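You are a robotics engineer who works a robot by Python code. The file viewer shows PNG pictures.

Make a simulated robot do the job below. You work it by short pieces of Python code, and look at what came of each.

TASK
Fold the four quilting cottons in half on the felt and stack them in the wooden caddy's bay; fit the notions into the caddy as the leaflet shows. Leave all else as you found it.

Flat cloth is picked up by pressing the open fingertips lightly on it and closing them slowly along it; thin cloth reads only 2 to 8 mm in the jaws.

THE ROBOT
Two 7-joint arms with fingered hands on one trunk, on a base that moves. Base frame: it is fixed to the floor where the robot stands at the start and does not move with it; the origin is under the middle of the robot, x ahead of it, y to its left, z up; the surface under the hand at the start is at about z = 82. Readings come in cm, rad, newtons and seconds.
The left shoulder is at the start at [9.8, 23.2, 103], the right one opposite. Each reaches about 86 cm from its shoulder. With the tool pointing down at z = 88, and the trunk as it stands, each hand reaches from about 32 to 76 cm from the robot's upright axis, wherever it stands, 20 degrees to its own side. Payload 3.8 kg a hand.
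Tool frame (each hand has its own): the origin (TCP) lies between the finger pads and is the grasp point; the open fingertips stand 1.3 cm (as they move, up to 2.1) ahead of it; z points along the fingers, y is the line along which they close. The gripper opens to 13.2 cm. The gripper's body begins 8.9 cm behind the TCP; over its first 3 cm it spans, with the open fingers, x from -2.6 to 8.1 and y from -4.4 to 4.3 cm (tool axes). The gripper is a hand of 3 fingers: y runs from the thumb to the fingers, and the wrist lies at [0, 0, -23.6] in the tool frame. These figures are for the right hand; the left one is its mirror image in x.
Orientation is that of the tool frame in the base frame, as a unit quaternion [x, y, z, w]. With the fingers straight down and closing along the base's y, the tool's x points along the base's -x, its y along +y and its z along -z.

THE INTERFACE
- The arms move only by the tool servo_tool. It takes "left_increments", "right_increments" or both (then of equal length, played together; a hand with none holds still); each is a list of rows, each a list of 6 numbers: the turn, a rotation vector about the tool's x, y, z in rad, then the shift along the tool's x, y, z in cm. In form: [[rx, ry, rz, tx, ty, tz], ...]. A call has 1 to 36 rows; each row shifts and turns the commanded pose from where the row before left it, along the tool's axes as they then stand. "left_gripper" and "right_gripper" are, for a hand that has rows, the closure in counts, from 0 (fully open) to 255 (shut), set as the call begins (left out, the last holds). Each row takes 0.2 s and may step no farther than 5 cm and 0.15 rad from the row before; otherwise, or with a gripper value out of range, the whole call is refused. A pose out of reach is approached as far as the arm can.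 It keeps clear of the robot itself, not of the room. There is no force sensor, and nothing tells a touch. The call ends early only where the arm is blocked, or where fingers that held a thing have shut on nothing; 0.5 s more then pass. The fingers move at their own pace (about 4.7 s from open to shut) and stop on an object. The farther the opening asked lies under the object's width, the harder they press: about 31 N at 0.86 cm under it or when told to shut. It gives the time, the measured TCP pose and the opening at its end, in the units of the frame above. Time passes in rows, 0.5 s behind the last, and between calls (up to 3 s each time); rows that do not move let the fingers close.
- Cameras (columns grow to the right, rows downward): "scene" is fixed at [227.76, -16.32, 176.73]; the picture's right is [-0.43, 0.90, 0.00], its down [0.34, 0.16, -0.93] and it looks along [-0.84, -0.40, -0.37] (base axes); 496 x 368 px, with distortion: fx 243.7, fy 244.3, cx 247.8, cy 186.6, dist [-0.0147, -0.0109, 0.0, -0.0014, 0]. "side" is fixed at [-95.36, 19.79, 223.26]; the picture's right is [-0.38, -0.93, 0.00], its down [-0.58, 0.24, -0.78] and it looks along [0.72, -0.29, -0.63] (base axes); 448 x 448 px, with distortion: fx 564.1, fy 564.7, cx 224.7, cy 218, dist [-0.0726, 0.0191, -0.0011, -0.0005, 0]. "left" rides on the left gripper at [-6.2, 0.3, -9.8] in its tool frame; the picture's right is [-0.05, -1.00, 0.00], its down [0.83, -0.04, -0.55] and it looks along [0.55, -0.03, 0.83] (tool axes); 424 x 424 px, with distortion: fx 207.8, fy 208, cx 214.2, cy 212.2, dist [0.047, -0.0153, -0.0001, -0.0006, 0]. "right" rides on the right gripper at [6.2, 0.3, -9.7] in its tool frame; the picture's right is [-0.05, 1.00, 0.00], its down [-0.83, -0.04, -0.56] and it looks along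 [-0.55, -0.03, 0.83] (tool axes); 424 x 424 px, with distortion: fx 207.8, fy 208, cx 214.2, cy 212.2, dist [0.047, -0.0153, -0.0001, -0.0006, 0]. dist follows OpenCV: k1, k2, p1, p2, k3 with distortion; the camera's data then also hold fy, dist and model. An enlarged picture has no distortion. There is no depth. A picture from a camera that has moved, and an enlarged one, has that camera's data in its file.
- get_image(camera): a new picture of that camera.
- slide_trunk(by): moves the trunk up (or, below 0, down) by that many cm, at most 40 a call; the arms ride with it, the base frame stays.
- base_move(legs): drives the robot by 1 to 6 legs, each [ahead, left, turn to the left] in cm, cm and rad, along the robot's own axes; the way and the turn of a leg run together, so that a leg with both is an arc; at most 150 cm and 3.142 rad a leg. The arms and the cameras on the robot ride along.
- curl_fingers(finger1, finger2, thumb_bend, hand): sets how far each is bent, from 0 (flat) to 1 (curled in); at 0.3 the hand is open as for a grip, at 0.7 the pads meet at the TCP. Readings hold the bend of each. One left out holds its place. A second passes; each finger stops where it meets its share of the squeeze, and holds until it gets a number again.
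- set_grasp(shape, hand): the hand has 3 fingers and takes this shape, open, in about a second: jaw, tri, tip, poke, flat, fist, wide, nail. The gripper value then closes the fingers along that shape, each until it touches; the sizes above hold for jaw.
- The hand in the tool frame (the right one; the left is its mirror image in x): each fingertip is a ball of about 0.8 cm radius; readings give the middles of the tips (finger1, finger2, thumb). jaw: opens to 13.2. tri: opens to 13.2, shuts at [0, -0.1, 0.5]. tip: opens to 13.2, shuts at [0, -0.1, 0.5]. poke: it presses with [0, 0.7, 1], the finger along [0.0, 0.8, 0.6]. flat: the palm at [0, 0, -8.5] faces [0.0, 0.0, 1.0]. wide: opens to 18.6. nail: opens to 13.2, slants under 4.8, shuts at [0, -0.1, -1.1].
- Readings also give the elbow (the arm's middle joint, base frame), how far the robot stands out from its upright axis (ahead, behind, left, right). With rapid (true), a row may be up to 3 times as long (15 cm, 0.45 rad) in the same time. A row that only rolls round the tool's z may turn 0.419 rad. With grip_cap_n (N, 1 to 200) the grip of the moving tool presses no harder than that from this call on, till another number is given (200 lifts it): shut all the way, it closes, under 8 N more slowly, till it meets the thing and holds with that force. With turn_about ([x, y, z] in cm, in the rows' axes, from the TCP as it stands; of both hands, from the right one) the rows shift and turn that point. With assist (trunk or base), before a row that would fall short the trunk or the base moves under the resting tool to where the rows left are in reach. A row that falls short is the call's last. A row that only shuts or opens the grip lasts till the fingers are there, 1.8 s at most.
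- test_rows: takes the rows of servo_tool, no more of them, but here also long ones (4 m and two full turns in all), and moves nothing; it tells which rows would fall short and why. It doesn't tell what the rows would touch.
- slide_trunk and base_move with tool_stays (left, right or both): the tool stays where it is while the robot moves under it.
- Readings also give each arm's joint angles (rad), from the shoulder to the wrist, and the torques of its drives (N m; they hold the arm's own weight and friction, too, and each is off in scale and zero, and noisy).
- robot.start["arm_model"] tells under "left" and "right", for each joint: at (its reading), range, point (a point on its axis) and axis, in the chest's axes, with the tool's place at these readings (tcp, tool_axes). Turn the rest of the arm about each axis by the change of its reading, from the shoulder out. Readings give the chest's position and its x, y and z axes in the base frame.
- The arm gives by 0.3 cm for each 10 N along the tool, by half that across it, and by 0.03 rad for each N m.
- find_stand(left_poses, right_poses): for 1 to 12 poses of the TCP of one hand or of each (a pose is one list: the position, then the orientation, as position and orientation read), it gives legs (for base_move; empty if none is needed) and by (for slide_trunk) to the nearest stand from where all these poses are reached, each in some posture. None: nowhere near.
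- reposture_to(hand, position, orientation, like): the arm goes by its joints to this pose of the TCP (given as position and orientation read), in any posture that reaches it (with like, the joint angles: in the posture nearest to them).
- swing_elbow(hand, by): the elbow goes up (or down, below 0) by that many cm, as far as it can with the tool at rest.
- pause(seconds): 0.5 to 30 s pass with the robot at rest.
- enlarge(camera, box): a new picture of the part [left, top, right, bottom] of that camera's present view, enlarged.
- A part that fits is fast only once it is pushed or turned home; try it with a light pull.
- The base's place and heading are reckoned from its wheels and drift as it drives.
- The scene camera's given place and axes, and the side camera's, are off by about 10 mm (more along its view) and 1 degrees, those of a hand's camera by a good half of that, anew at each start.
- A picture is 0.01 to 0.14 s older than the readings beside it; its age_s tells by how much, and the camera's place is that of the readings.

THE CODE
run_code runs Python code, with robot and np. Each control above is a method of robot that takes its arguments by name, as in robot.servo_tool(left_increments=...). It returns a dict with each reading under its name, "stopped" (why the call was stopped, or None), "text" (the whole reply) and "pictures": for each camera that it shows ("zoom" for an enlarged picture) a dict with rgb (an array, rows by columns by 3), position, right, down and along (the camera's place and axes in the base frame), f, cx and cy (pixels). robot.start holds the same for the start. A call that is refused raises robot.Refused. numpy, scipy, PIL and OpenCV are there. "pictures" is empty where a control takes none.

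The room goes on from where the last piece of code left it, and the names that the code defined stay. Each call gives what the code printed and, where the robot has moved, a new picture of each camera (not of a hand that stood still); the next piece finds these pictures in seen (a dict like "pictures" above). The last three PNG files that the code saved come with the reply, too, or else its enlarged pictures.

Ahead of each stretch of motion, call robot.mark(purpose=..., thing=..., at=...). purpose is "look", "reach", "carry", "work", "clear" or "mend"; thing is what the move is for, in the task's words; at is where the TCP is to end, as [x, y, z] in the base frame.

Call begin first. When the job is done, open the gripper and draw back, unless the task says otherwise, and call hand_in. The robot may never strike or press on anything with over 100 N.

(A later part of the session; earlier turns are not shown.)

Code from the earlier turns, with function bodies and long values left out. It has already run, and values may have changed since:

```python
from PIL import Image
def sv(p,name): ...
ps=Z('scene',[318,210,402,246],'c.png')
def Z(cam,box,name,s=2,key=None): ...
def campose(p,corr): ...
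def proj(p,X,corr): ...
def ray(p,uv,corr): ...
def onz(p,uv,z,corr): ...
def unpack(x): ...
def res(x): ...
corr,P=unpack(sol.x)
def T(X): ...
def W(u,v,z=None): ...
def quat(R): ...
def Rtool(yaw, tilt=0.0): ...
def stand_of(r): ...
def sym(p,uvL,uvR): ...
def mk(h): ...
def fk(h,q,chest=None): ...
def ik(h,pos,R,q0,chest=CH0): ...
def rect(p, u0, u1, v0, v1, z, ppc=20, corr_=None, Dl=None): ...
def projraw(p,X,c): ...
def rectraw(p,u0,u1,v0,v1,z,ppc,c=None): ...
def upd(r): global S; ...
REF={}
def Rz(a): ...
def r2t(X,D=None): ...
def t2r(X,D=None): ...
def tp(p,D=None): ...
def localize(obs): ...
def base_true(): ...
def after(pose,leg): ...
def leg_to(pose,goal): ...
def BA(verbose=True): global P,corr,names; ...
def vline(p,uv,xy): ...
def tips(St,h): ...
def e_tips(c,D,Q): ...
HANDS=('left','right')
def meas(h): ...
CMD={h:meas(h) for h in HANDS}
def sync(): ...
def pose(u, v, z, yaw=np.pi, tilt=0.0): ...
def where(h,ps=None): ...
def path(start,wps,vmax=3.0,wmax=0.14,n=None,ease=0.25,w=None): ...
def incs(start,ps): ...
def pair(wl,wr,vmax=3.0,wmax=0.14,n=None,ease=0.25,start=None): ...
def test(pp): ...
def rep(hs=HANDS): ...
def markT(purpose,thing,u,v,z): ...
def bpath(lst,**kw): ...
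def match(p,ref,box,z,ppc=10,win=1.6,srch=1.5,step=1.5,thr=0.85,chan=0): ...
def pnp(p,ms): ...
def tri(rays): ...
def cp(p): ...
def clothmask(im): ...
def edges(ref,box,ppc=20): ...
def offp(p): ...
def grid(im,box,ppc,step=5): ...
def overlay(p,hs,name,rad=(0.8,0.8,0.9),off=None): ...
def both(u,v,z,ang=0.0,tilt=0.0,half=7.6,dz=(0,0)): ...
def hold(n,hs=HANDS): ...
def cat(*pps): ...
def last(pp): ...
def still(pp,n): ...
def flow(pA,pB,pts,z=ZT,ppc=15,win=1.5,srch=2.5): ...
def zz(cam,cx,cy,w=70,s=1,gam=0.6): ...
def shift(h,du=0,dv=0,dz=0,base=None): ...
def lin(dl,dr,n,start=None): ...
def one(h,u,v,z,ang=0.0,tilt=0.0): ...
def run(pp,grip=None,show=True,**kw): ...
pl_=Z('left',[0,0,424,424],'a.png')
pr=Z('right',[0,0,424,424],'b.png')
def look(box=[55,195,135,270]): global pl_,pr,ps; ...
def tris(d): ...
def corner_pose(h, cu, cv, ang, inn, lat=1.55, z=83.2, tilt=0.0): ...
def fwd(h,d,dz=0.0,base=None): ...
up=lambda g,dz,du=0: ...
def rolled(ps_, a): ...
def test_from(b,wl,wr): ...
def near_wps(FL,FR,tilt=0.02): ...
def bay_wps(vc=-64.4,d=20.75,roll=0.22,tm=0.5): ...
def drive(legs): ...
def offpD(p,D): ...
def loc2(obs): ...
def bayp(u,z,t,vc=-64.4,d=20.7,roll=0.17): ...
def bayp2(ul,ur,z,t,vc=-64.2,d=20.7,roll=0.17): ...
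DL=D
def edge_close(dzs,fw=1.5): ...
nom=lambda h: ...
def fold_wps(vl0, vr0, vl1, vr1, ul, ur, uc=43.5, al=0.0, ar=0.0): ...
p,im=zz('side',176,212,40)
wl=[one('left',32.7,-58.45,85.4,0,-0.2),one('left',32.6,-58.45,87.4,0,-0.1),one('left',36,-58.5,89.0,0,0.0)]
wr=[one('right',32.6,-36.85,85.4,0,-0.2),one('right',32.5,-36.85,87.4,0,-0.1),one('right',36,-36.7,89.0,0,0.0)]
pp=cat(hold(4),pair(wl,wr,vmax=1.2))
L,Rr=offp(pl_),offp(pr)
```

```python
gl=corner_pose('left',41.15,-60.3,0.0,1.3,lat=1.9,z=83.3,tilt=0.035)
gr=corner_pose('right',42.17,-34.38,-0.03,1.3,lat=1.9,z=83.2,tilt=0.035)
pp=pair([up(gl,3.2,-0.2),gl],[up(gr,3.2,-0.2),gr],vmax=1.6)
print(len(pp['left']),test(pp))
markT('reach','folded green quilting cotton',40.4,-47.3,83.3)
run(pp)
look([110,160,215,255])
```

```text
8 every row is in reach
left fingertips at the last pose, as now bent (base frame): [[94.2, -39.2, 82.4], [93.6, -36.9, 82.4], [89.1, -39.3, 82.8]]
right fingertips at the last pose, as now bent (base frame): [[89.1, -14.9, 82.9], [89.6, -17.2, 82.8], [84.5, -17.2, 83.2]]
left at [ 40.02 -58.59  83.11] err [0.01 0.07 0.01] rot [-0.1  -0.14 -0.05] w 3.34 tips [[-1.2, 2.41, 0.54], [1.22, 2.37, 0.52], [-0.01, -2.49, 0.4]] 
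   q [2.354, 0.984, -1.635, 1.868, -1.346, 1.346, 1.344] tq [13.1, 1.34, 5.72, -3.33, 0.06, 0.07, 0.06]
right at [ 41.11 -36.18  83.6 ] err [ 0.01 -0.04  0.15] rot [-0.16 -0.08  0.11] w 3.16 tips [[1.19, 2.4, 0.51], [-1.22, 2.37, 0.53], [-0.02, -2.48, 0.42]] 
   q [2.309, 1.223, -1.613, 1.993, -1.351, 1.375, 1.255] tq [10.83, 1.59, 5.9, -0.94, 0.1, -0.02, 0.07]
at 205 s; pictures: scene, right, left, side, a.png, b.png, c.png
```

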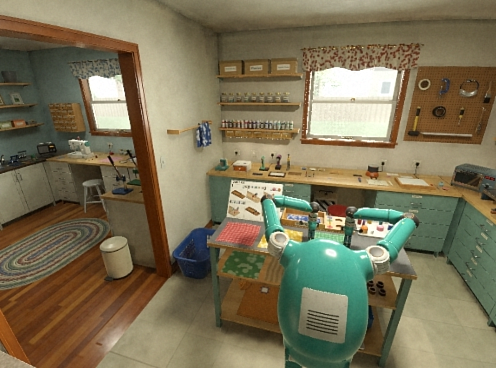

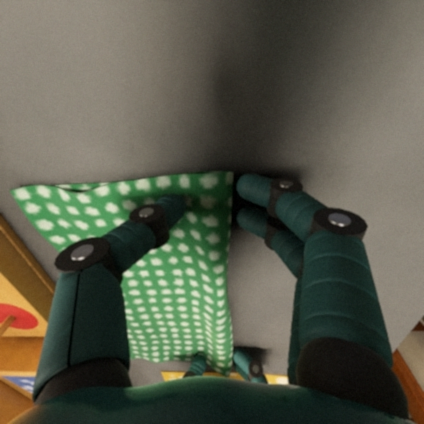

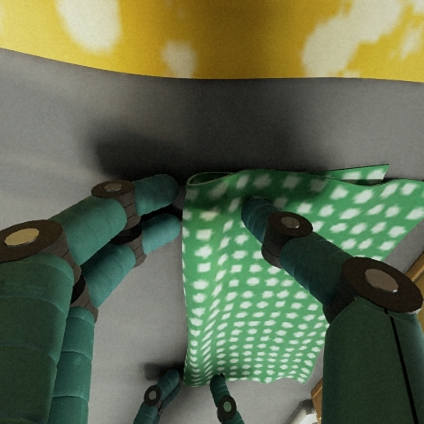

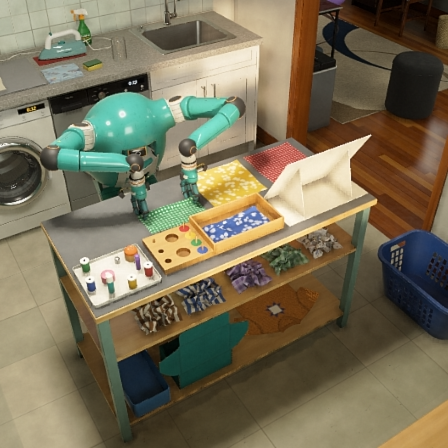

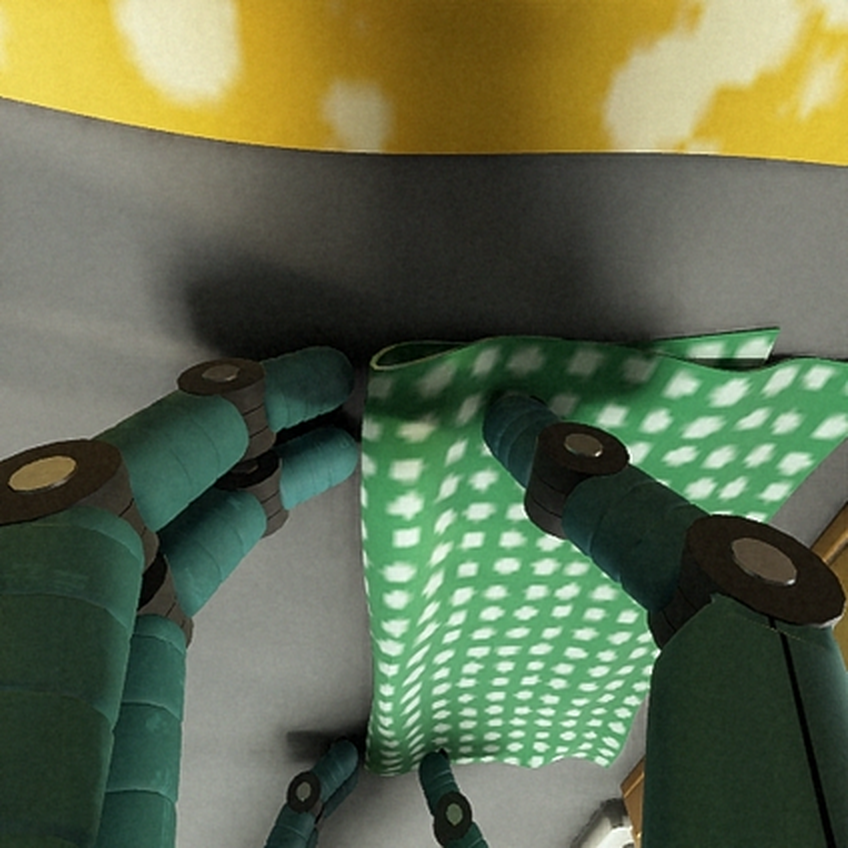

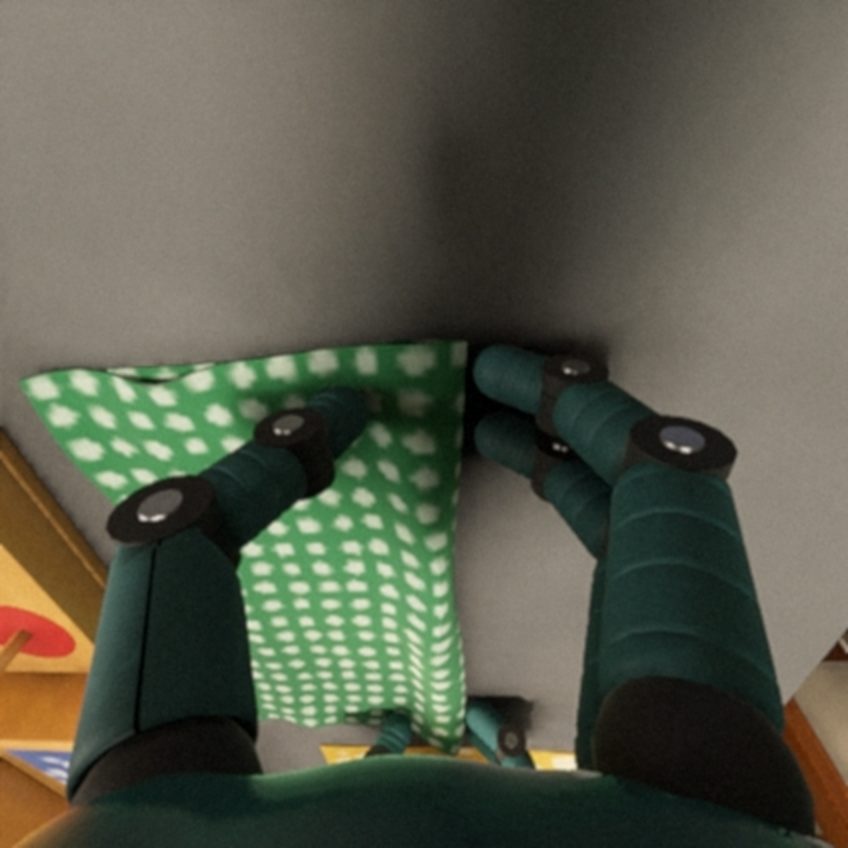

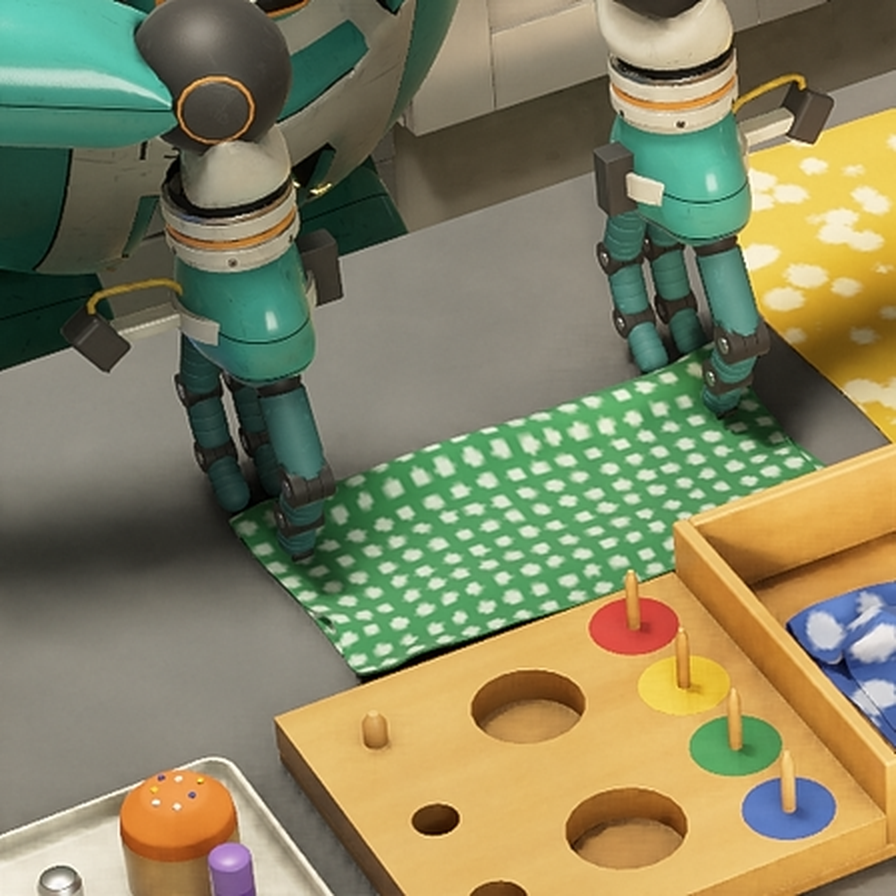

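```python
dzs={'left':-0.1,'right':-0.02}; fw={'left':0.8,'right':0.8}
pp={h:[fwd(h,fw[h]*min(1,(i+1)/5),dzs[h]) for i in range(7)] for h in HANDS}
run(pp,255)
pp=lin((0,0.35,4),(0,-0.35,4),5)
markT('carry','folded green quilting cotton',39.6,-47.3,87.3)
run(pp)
look([110,160,215,255])
```

```text
left at [ 39.4  -58.64  83.25] err [0.19 0.06 0.25] rot [-0.01 -0.21 -0.15] w 0.0 tips [[-1.17, 1.02, 0.71], [1.22, 1.26, 0.7], [0.01, -1.19, 0.49]] 
   q [2.349, 0.979, -1.632, 1.838, -1.342, 1.351, 1.319] tq [12.06, 2.24, 4.6, -3.36, -0.66, -0.05, 0.11]
right at [ 40.52 -36.24  83.64] err [ 0.23 -0.07  0.21] rot [-0.14 -0.25  0.11] w 0.23 tips [[1.24, 0.74, 0.61], [-1.27, 0.32, 0.63], [-0.06, -1.7, 0.35]] 
   q [2.306, 1.213, -1.611, 1.963, -1.349, 1.381, 1.234] tq [11.25, 2.69, 5.31, -1.39, -0.63, -0.05, 0.09]
left at [ 39.25 -58.28  86.96] err [ 0.04  0.03 -0.04] rot [-0.19 -0.07 -0.05] w 0.14 tips [[-1.2, 0.41, 0.41], [1.25, 0.45, 0.48], [-0.07, -0.77, 0.19]] 
   q [2.421, 0.983, -1.616, 1.808, -1.272, 1.405, 1.297] tq [13.69, 1.24, 6.12, -3.71, 0.04, 0.07, -0.01]
right at [ 40.32 -36.5   87.46] err [ 0.01 -0.03  0.03] rot [-0.16 -0.08  0.11] w 0.2 tips [[1.22, 0.06, 0.38], [-1.22, 0.1, 0.53], [-0.06, -1.06, 0.13]] 
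   q [2.361, 1.218, -1.566, 1.932, -1.283, 1.457, 1.216] tq [12.82, 2.36, 6.63, -1.71, 0.08, 0.14, 0.07]
at 209 s; pictures: scene, right, left, side, a.png, b.png, c.png
```

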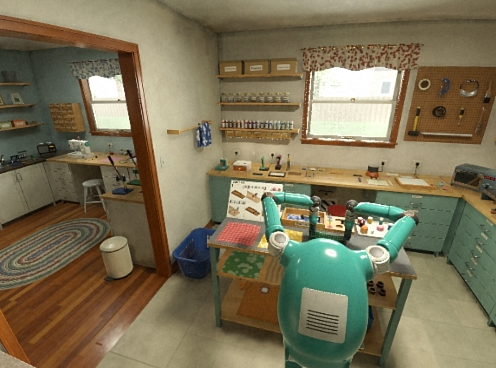

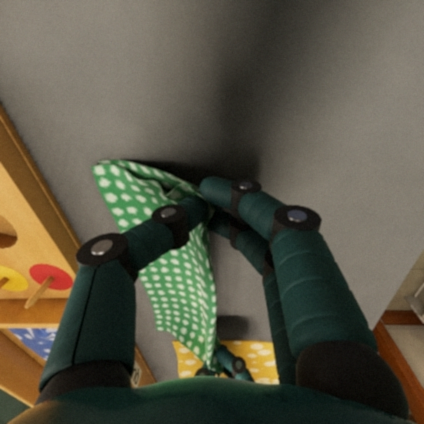

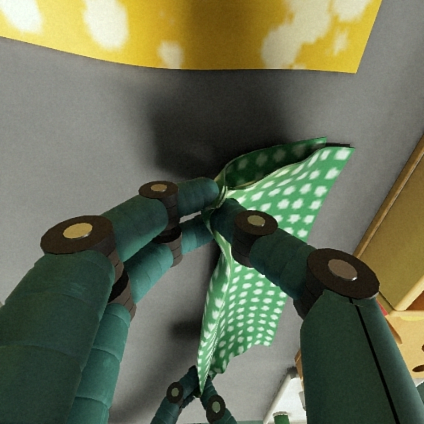

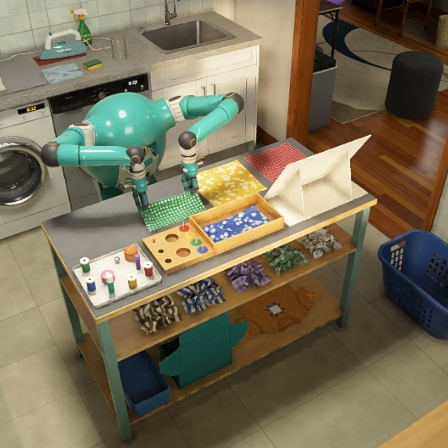

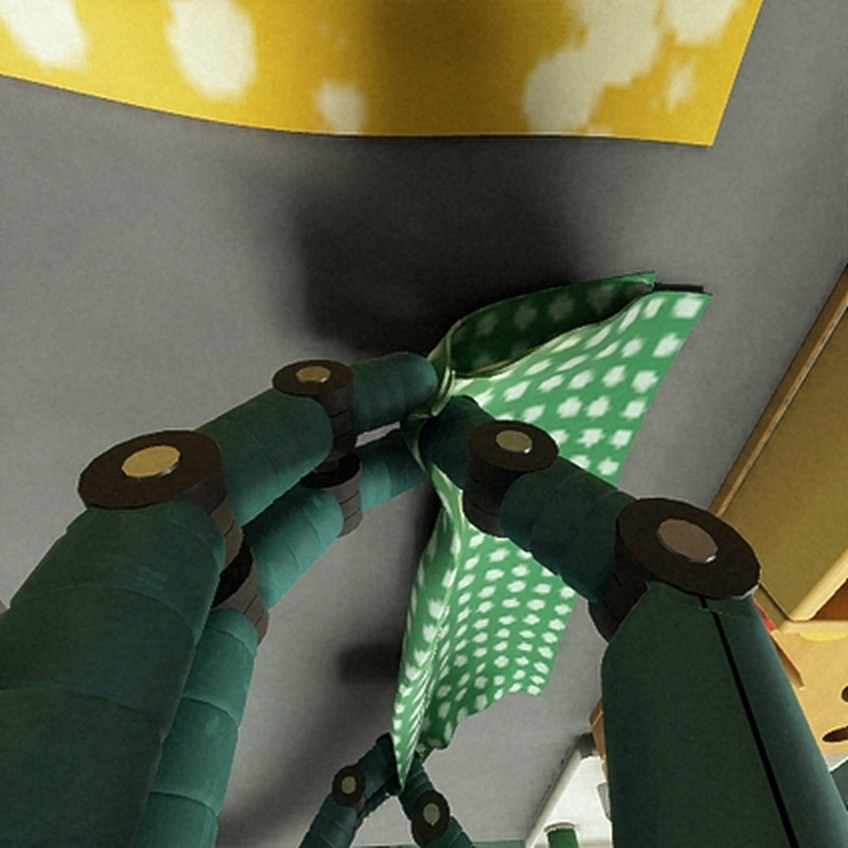

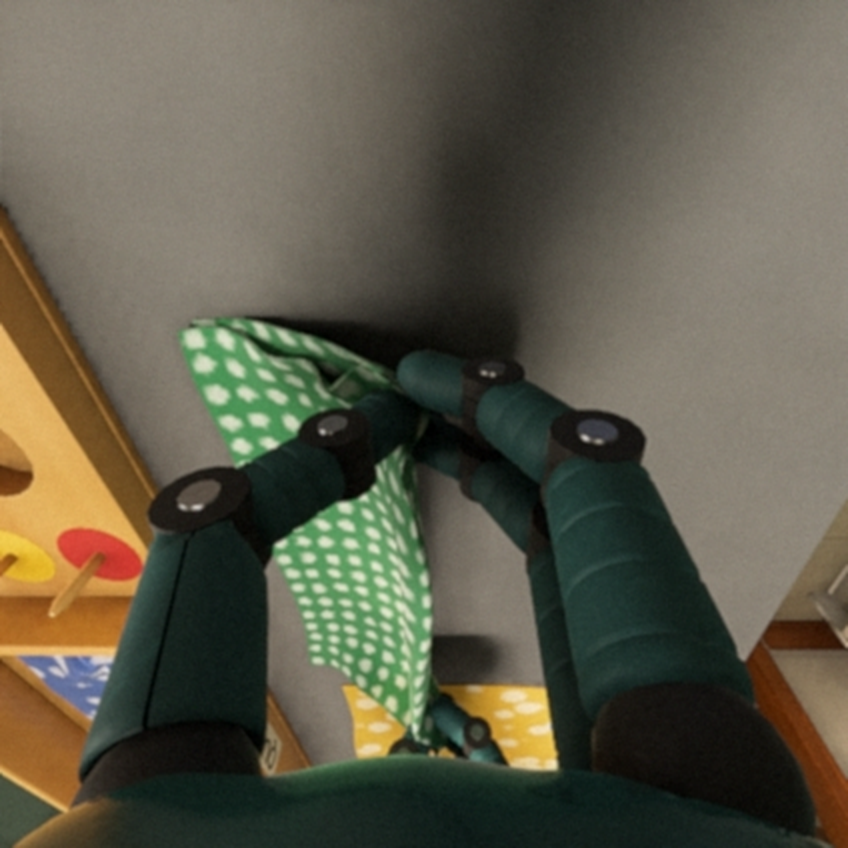

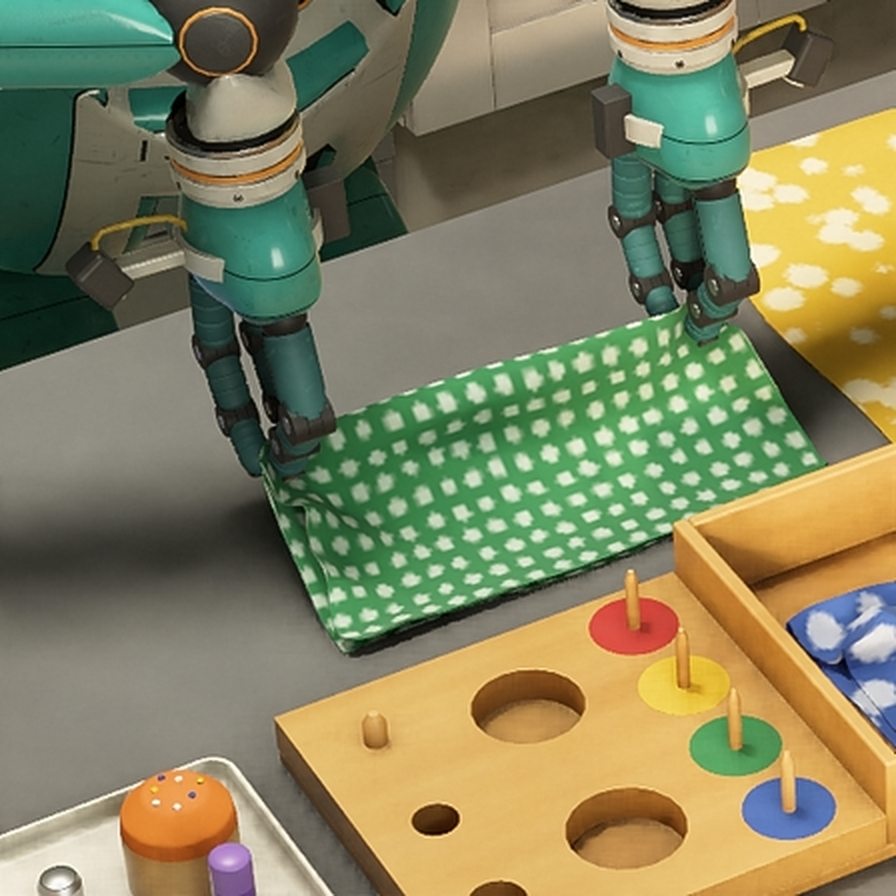

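```python
print(nom('left'),nom('right'))
wl=[one('left',37.5,-58.0,94,0,0.07),one('left',34.5,-59.0,102,0,0.12)]
wr=[one('right',38.0,-36.65,94,-0.01,0.07),one('right',34.5,-37.65,102,0,0.12)]
pp=pair(wl,wr,vmax=2.2); print(len(pp['left']))
markT('carry','folded green quilting cotton',30,-60,102)
run(pp)
r=drive([leg_to(base_true(),(84.9,-63.6,-np.pi))])
for h in HANDS: print(h,CMD[h][0]-meas(h)[0])
look([140,150,270,280])
```

```text
[ 39.05 -58.05  87.2 ] [ 40.01 -36.57  87.18]
11
left at [ 34.66 -59.21 101.71] err [-0.    0.04 -0.09] rot [ 0.02 -0.08  0.05] w 0.14 tips [[-1.2, 0.41, 0.41], [1.25, 0.45, 0.48], [-0.07, -0.77, 0.19]] 
   q [2.601, 0.956, -1.51, 1.484, -1.185, 1.667, 1.094] tq [14.72, 1.76, 5.89, -3.26, -0.15, -0.12, 0.15]
right at [ 34.8  -37.53 102.28] err [-0.01  0.01  0.03] rot [0.23 0.08 0.11] w 0.21 tips [[1.22, 0.06, 0.38], [-1.22, 0.1, 0.53], [-0.06, -1.06, 0.13]] 
   q [2.573, 1.096, -1.48, 1.536, -1.196, 1.717, 1.007] tq [13.81, 1.0, 6.23, -1.73, -0.15, 0.05, 0.1]
None None (np.float64(84.74356089988426), np.float64(-63.73270496916764), np.float64(-3.136586706786173))
left at [ 30.27 -71.57 101.71] err [ 0.05  0.67 -0.09] rot [ 0.06 -0.08 -0.1 ] w 0.14 tips [[-1.2, 0.41, 0.41], [1.25, 0.45, 0.48], [-0.07, -0.77, 0.19]] 
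   q [2.601, 0.958, -1.51, 1.485, -1.185, 1.667, 1.094] tq [14.39, 1.32, 5.9, -3.73, 0.06, 0.01, 0.08]
right at [ 30.22 -49.88 102.3 ] err [0.1  0.66 0.05] rot [-0.01  0.14 -0.26] w 0.21 tips [[1.22, 0.06, 0.38], [-1.22, 0.1, 0.53], [-0.06, -1.06, 0.13]] 
   q [2.571, 1.098, -1.478, 1.538, -1.196, 1.714, 1.007] tq [12.85, 0.94, 5.72, -1.98, -0.12, 0.03, 0.09]
left [-0.05 -0.67  0.09]
right [-0.1  -0.66 -0.05]
at 214 s; pictures: scene, right, left, side, a.png, b.png, c.png
```

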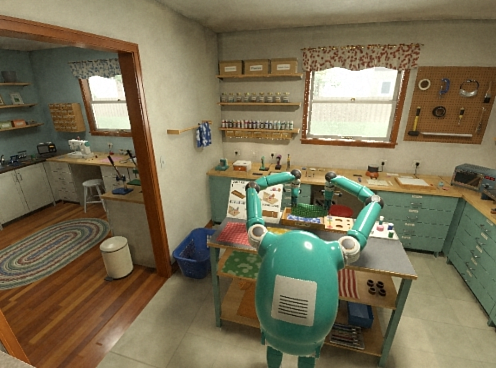

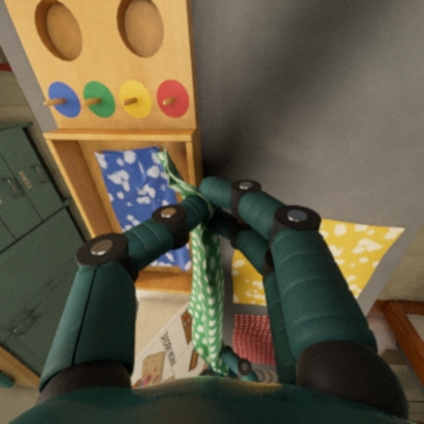

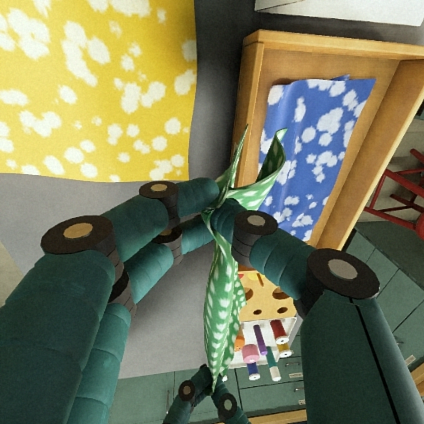

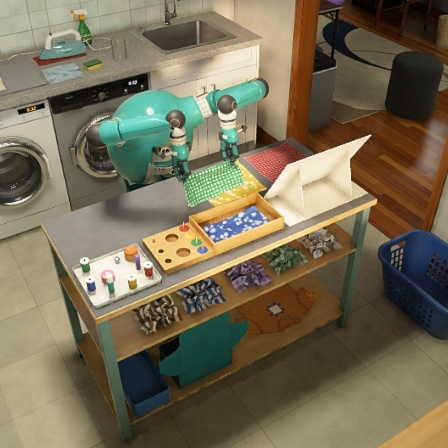

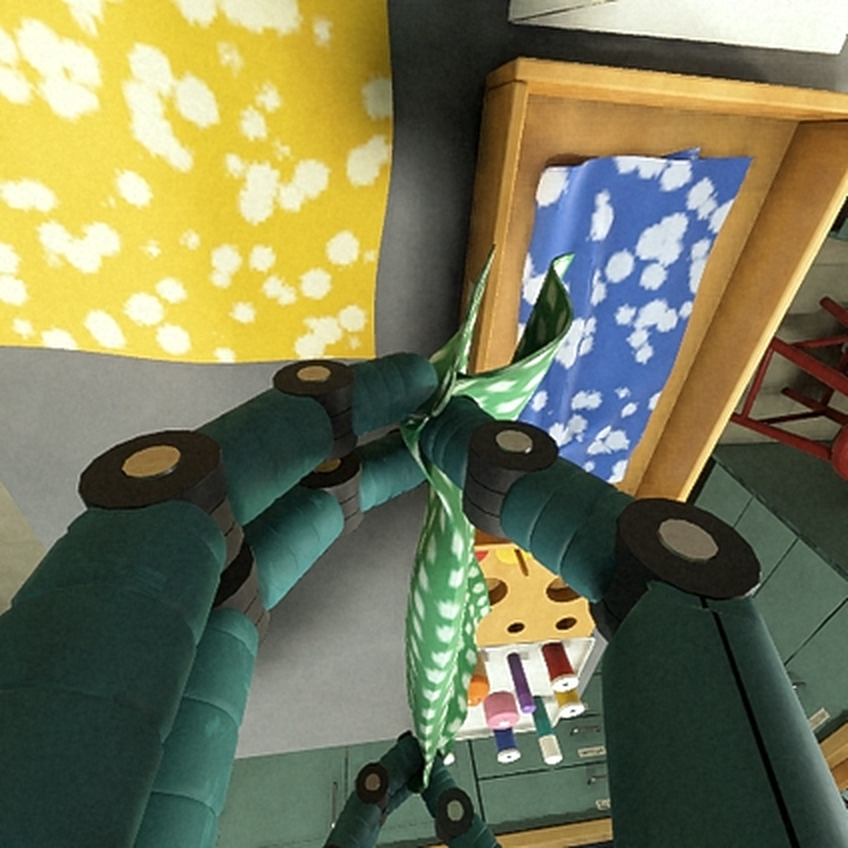

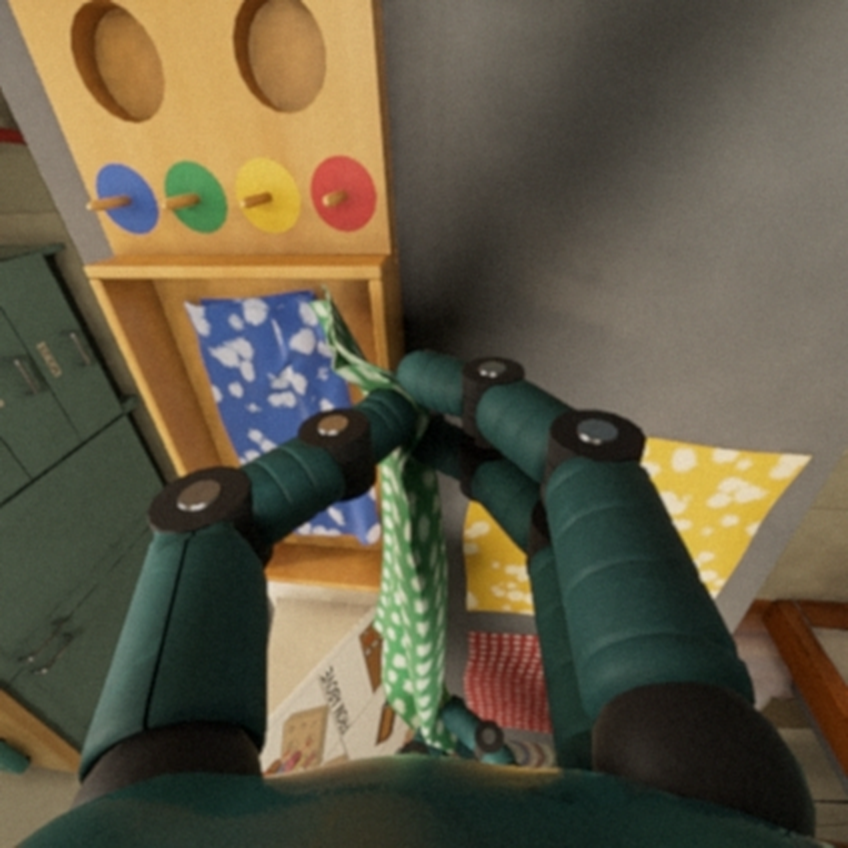

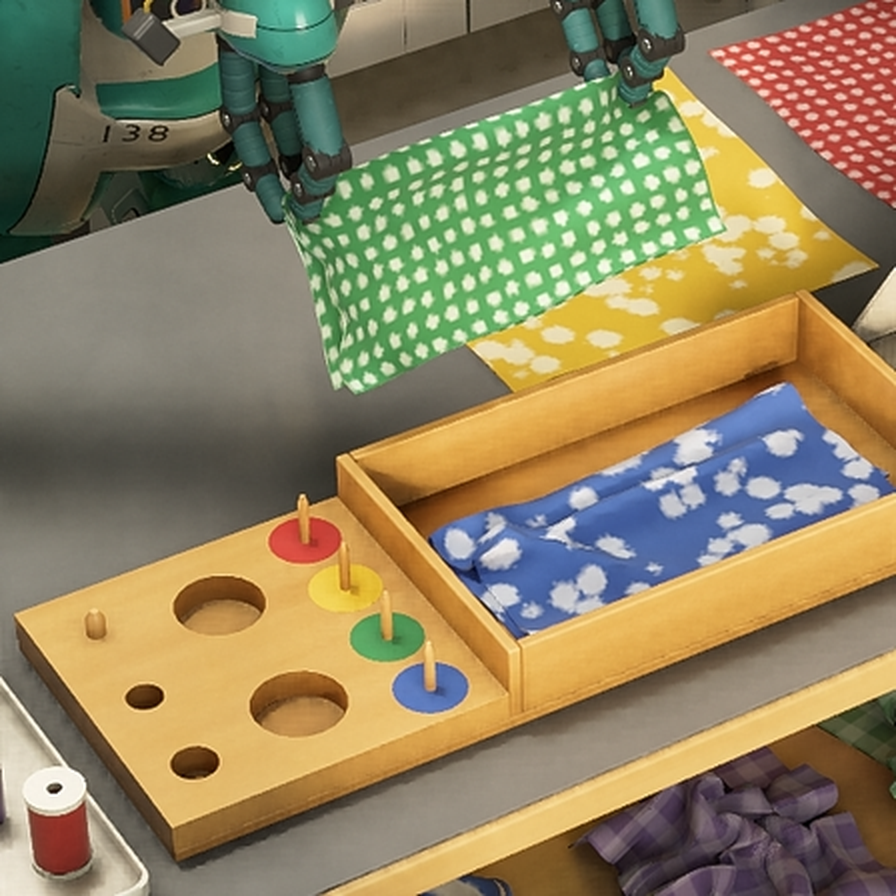

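```python
sync()
D=loc2([(pr,dict(d_r=(343,193),d_y=(268,196),d_g=(196,197),d_b=(127,199),p_b=(89,207),p_r=(328,200),yFL=(812,456),yNR=(468,610))),
        (pl_,dict(iFR=(529,81),lfB=(838,52),sp_b=(507,759),sp_r=(565,683),h_n=(516,627),h_g=(566,623)))])
print(D-DL); DL=D; print(base_true()); rep()
L,Rr=offp(pl_),offp(pr)
o=tris(dict(tl=dict(l=(574,254),s=(724,231)),tr=dict(r=(311,304),s=(355,393)),ur=dict(r=(326,289),s=(332,382))))
for z in [90,91,92,93]: X=onz(L,(494,244),z,corr); print(T(X),proj(ps,X,corr))
for uv in [(470,345),(560,305),(640,262)]:
    for z in (91,92): print(uv,T(onz(ps,uv,z,corr)))
```

```text
res [ 0.1  1.9  0.1  0.3 -0.2  0.8 -0.4  0.3 -1.9 -0.8 -1.3  3.  -6.  -2.8 -0.7 -1.7 -2.1  0.4 -4.2  0.2  0.5 -1.7 -1.3  1.1 -2.3  0.6 -2.   0.1]
[ 0.02 -0.02  0.    0.  ]
(np.float64(84.78575942297502), np.float64(-63.58496596137899), np.float64(-3.133804323302551))
left at [ 30.33 -71.57 101.71] err [0. 0. 0.] rot [0. 0. 0.] w 0.14 tips [[-1.2, 0.41, 0.41], [1.25, 0.45, 0.48], [-0.07, -0.77, 0.19]] 
   q [2.601, 0.958, -1.51, 1.485, -1.185, 1.667, 1.094] tq [14.39, 1.32, 5.9, -3.73, 0.06, 0.01, 0.08]
right at [ 30.23 -49.89 102.3 ] err [0. 0. 0.] rot [0. 0. 0.] w 0.21 tips [[1.22, 0.06, 0.38], [-1.22, 0.1, 0.53], [-0.06, -1.06, 0.13]] 
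   q [2.571, 1.098, -1.478, 1.538, -1.196, 1.714, 1.007] tq [12.85, 0.94, 5.72, -1.98, -0.12, 0.03, 0.09]
tl [ 23.66 -74.08  94.65] [0.05, 0.05]
tr [ 23.15 -49.47  93.16] [0.03, 0.03]
ur [ 24.21 -48.63  93.58] [0.03, 0.03]
[ 25.42 -73.55  90.  ] [699.09 284.24]
[ 25.71 -73.73  91.  ] [699.26 266.92]
[ 25.99 -73.91  92.  ] [699.44 249.55]
[ 26.28 -74.09  93.  ] [699.61 232.13]
(470, 345) [ 26.16 -58.49  91.  ]
(470, 345) [ 24.99 -57.83  92.  ]
(560, 305) [ 26.77 -64.85  91.  ]
(560, 305) [ 25.59 -64.14  92.  ]
(640, 262) [ 27.95 -71.05  91.  ]
(640, 262) [ 26.76 -70.29  92.  ]
at 214 s; pictures: none, as the robot has not moved
```

```python
kw=dict(vc=-63.9,d=21.3)
ws=[bayp2(22,22,101.5,0.13,vc=-62.8,d=21.3,roll=0.1),bayp2(15.2,15.4,98.0,0.15,**kw),bayp2(14.3,14.6,93.8,0.15,**kw),bayp2(15.0,15.3,91.6,0.15,**kw),bayp2(16.9,17.1,89.3,0.12,**kw)]
pp=pair([w[0] for w in ws],[w[1] for w in ws],vmax=1.7); print(len(pp['left']),test(pp))
markT('carry','folded green quilting cotton',17,-63.9,89.3)
run(pp)
look([175,150,305,280])
```

```text
22 every row is in reach
left fingertips at the last pose, as now bent (base frame): [[73.9, -61.1, 88.8], [73.3, -58.8, 88.4], [72.5, -60.2, 89.0]]
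right fingertips at the last pose, as now bent (base frame): [[68.1, -37.7, 89.1], [68.6, -40.0, 89.0], [67.3, -39.1, 89.6]]
left at [ 16.99 -74.75  89.11] err [-0.07  0.04  0.01] rot [-0.19  0.08  0.02] w 0.14 tips [[-1.2, 0.41, 0.41], [1.25, 0.45, 0.48], [-0.07, -0.77, 0.19]] 
   q [2.367, 0.672, -1.634, 0.941, -1.421, 1.581, 0.73] tq [17.93, 3.64, 4.89, -3.65, -0.09, 0.06, 0.04]
right at [ 17.4  -53.14  89.52] err [-0.    0.01 -0.03] rot [-0.17 -0.05  0.13] w 0.21 tips [[1.22, 0.06, 0.38], [-1.22, 0.1, 0.53], [-0.06, -1.06, 0.13]] 
   q [2.325, 0.77, -1.534, 1.016, -1.361, 1.527, 0.747] tq [16.92, 3.9, 5.46, -1.17, -0.05, -0.13, 0.02]
at 219 s; pictures: scene, right, left, side, a.png, b.png, c.png
```

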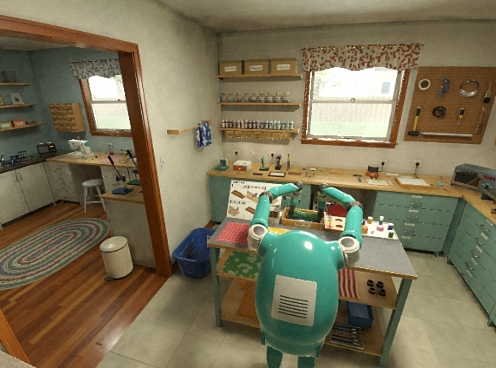

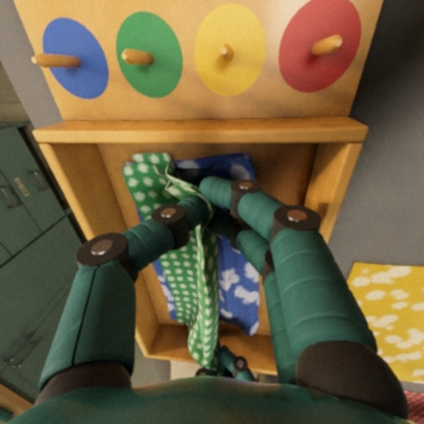

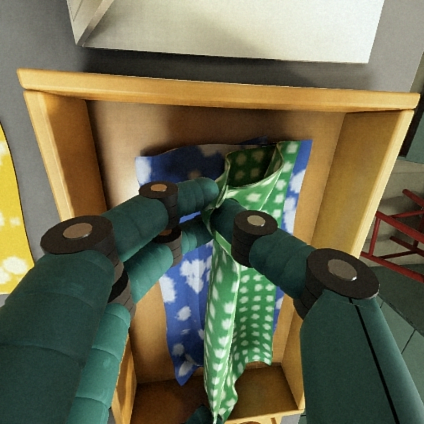

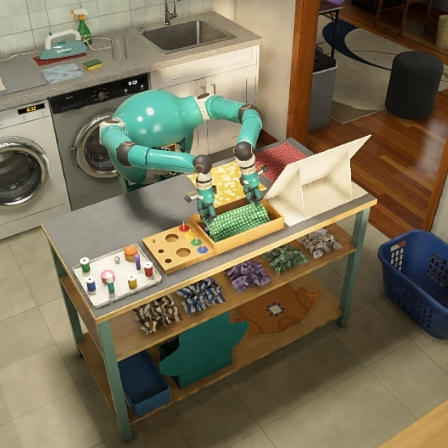

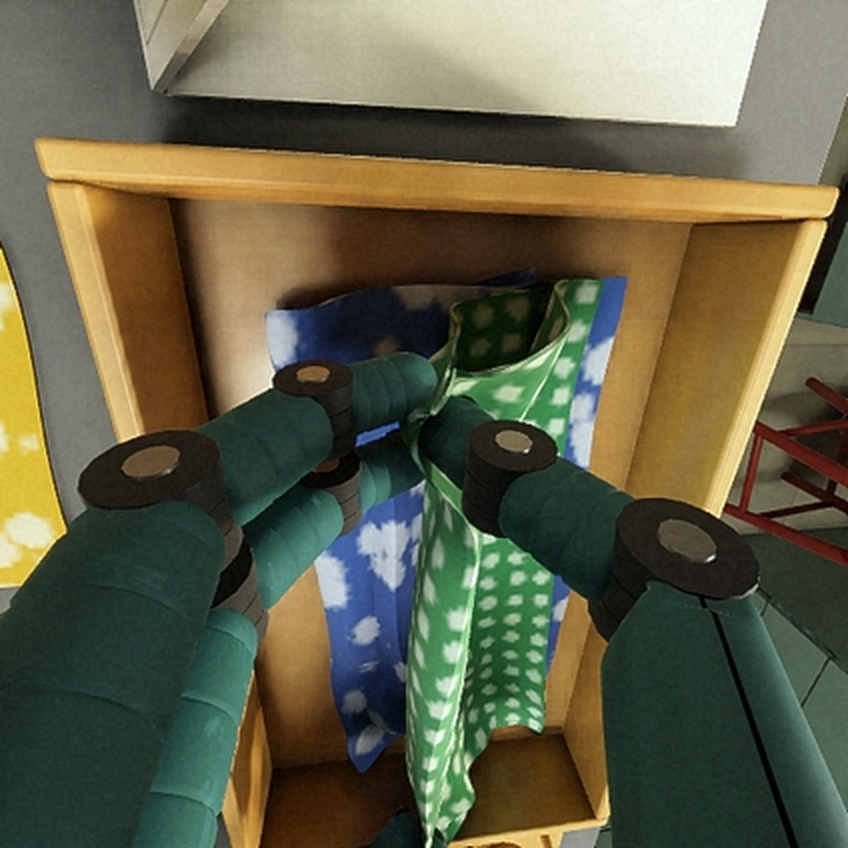

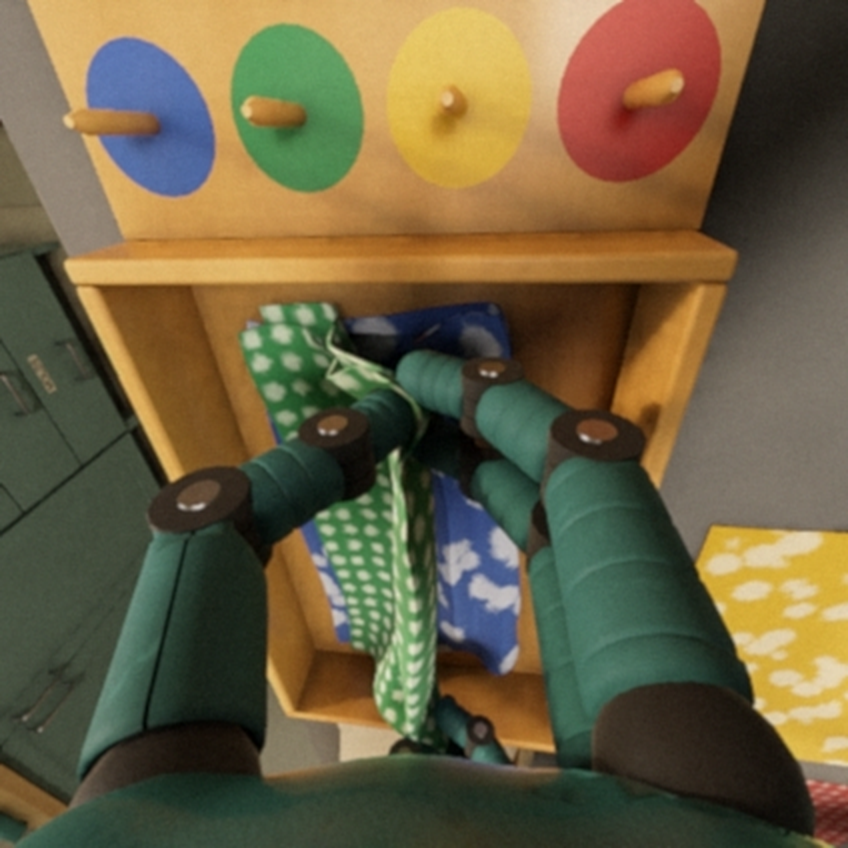

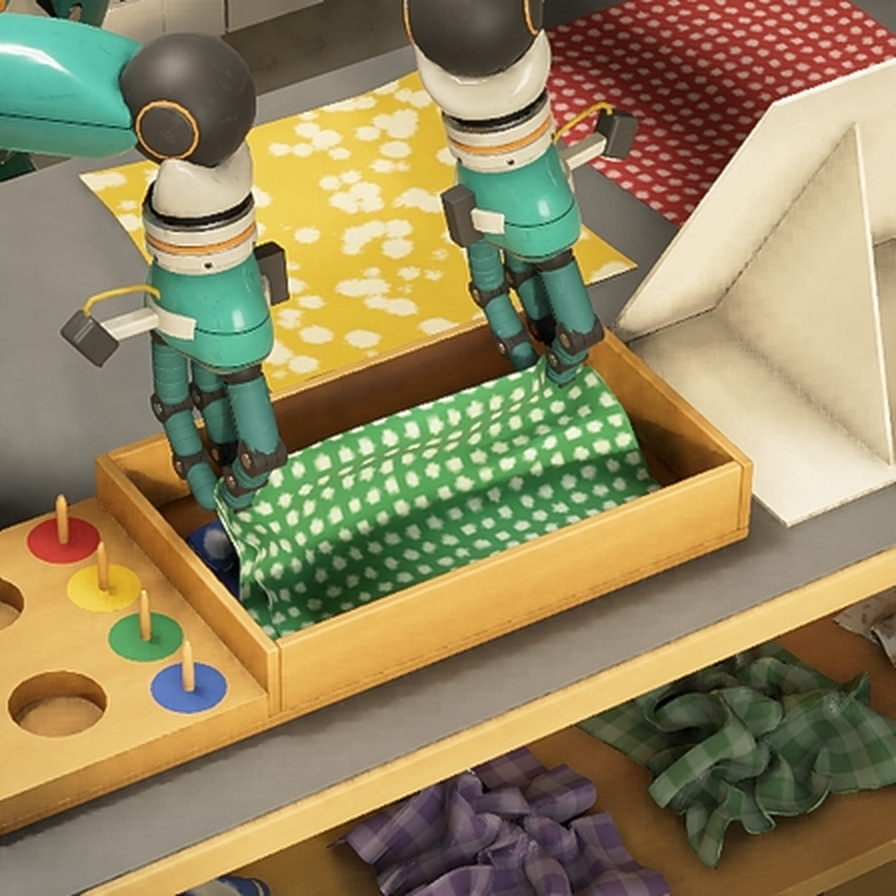

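```python
ws=[bayp2(18.9,18.9,87.7,0.05,**kw),bayp2(19.9,19.9,86.3,-0.04,**kw)]
pp=pair([w[0] for w in ws],[w[1] for w in ws],vmax=1.0); print(len(pp['left']))
markT('carry','folded green quilting cotton',19.9,-63.9,86.3)
run(pp)
look([175,150,305,280])
```

```text
6
left at [ 20.01 -74.76  86.06] err [-0.05  0.03 -0.04] rot [-0.15 -0.11 -0.13] w 0.14 tips [[-1.2, 0.41, 0.41], [1.25, 0.45, 0.48], [-0.07, -0.77, 0.19]] 
   q [2.314, 0.644, -1.625, 0.906, -1.346, 1.669, 0.721] tq [18.24, 4.09, 4.39, -2.94, -0.01, 0.14, 0.1]
right at [ 20.24 -53.18  86.57] err [ 0.04 -0.02  0.02] rot [-0.19 -0.04 -0.06] w 0.21 tips [[1.22, 0.06, 0.38], [-1.22, 0.1, 0.53], [-0.06, -1.06, 0.13]] 
   q [2.274, 0.742, -1.527, 0.977, -1.285, 1.611, 0.728] tq [17.08, 4.42, 5.5, -0.43, 0.01, -0.02, 0.14]
at 221 s; pictures: scene, right, left, side, a.png, b.png, c.png
```

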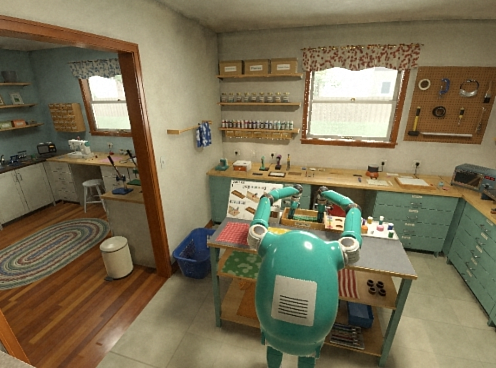

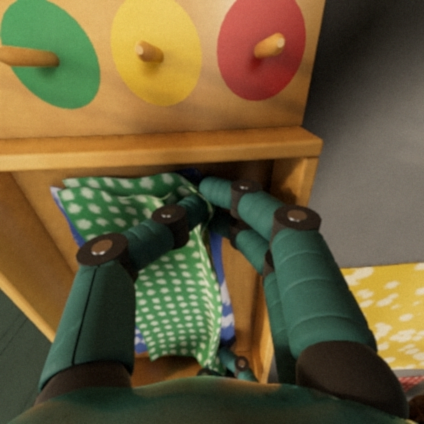

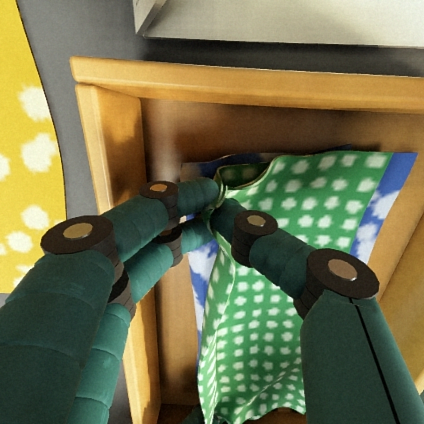

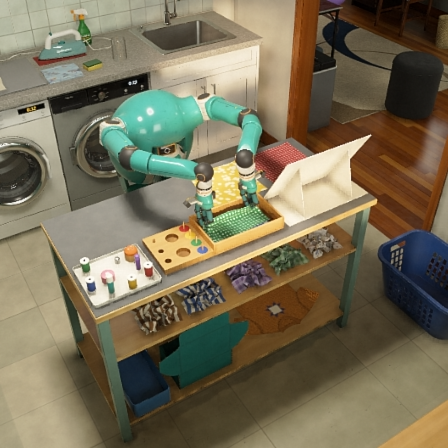

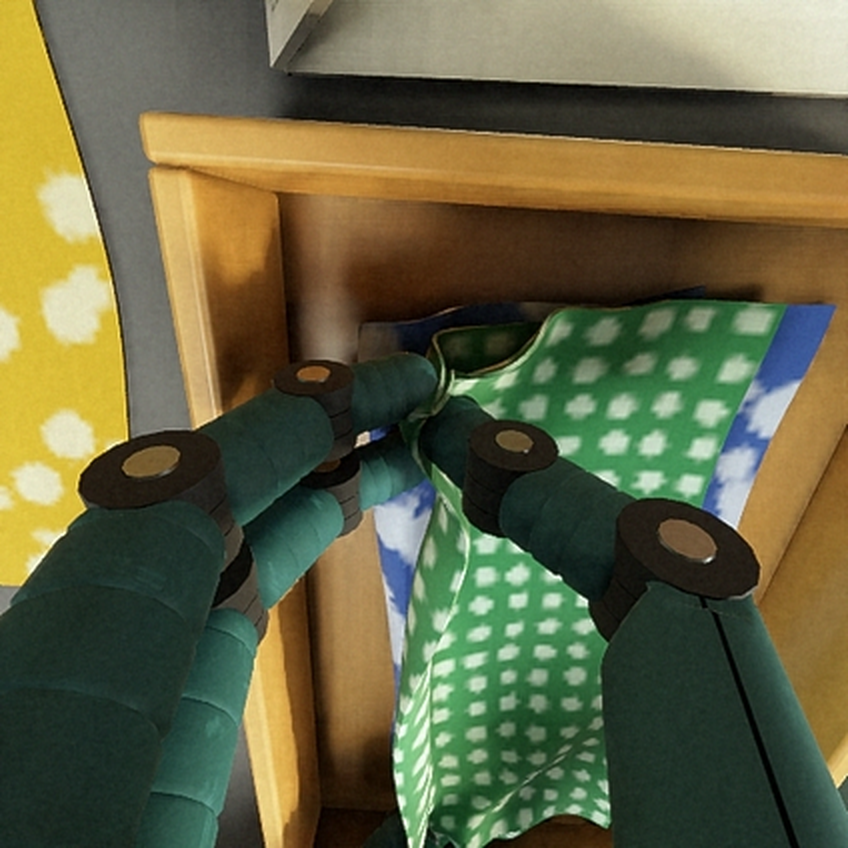

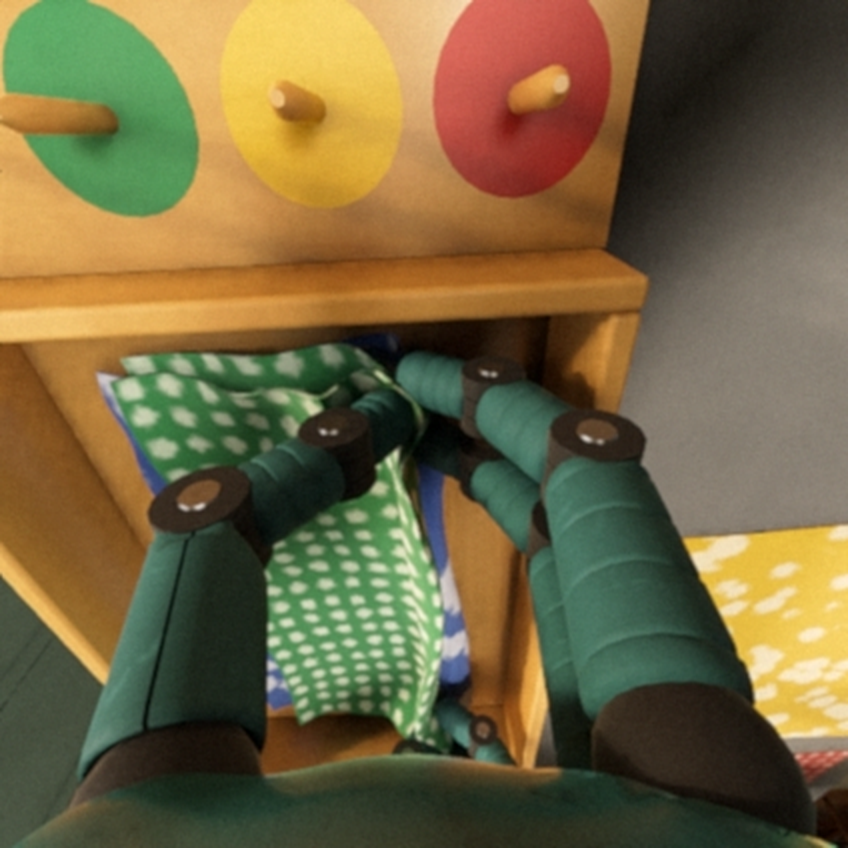

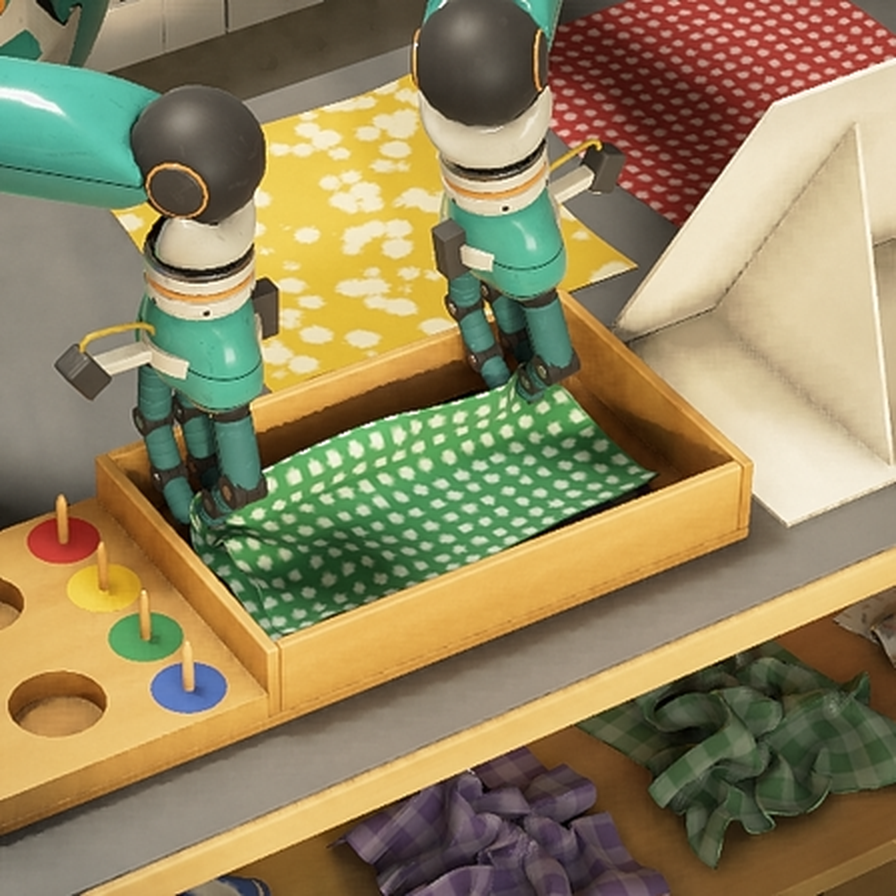

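```python
ws=[bayp2(19.9,19.9,88.8,-0.03,**kw),bayp2(21.3,21.3,92,0.0,**kw),bayp2(27,27,95,0.0,vc=-63.9,d=21.8,roll=0.1)]
pp=cat(hold(3),pair([w[0] for w in ws],[w[1] for w in ws],vmax=1.7)); print(len(pp['left']))
markT('clear','folded green quilting cotton',27,-63.9,95)
run(pp,217)
look([175,150,305,280])
```

```text
14
left at [ 27.06 -75.09  94.83] err [-0.07 -0.06  0.03] rot [-0.15  0.21 -0.1 ] w 2.04 tips [[-1.24, 1.77, 0.48], [1.18, 1.71, 0.49], [0.01, -1.86, 0.41]] 
   q [2.475, 0.904, -1.576, 1.351, -1.234, 1.696, 0.948] tq [15.2, 1.39, 5.84, -3.85, 0.16, 0.18, 0.05]
right at [ 27.33 -52.9   95.23] err [ 0.03  0.01 -0.02] rot [-0.02  0.22 -0.08] w 1.91 tips [[1.23, 1.74, 0.49], [-1.22, 1.76, 0.52], [0.07, -1.9, 0.46]] 
   q [2.435, 0.944, -1.503, 1.37, -1.206, 1.672, 0.962] tq [15.54, 2.71, 6.49, -1.51, -0.01, 0.01, 0.1]
at 225 s; pictures: scene, right, left, side, a.png, b.png, c.png
```

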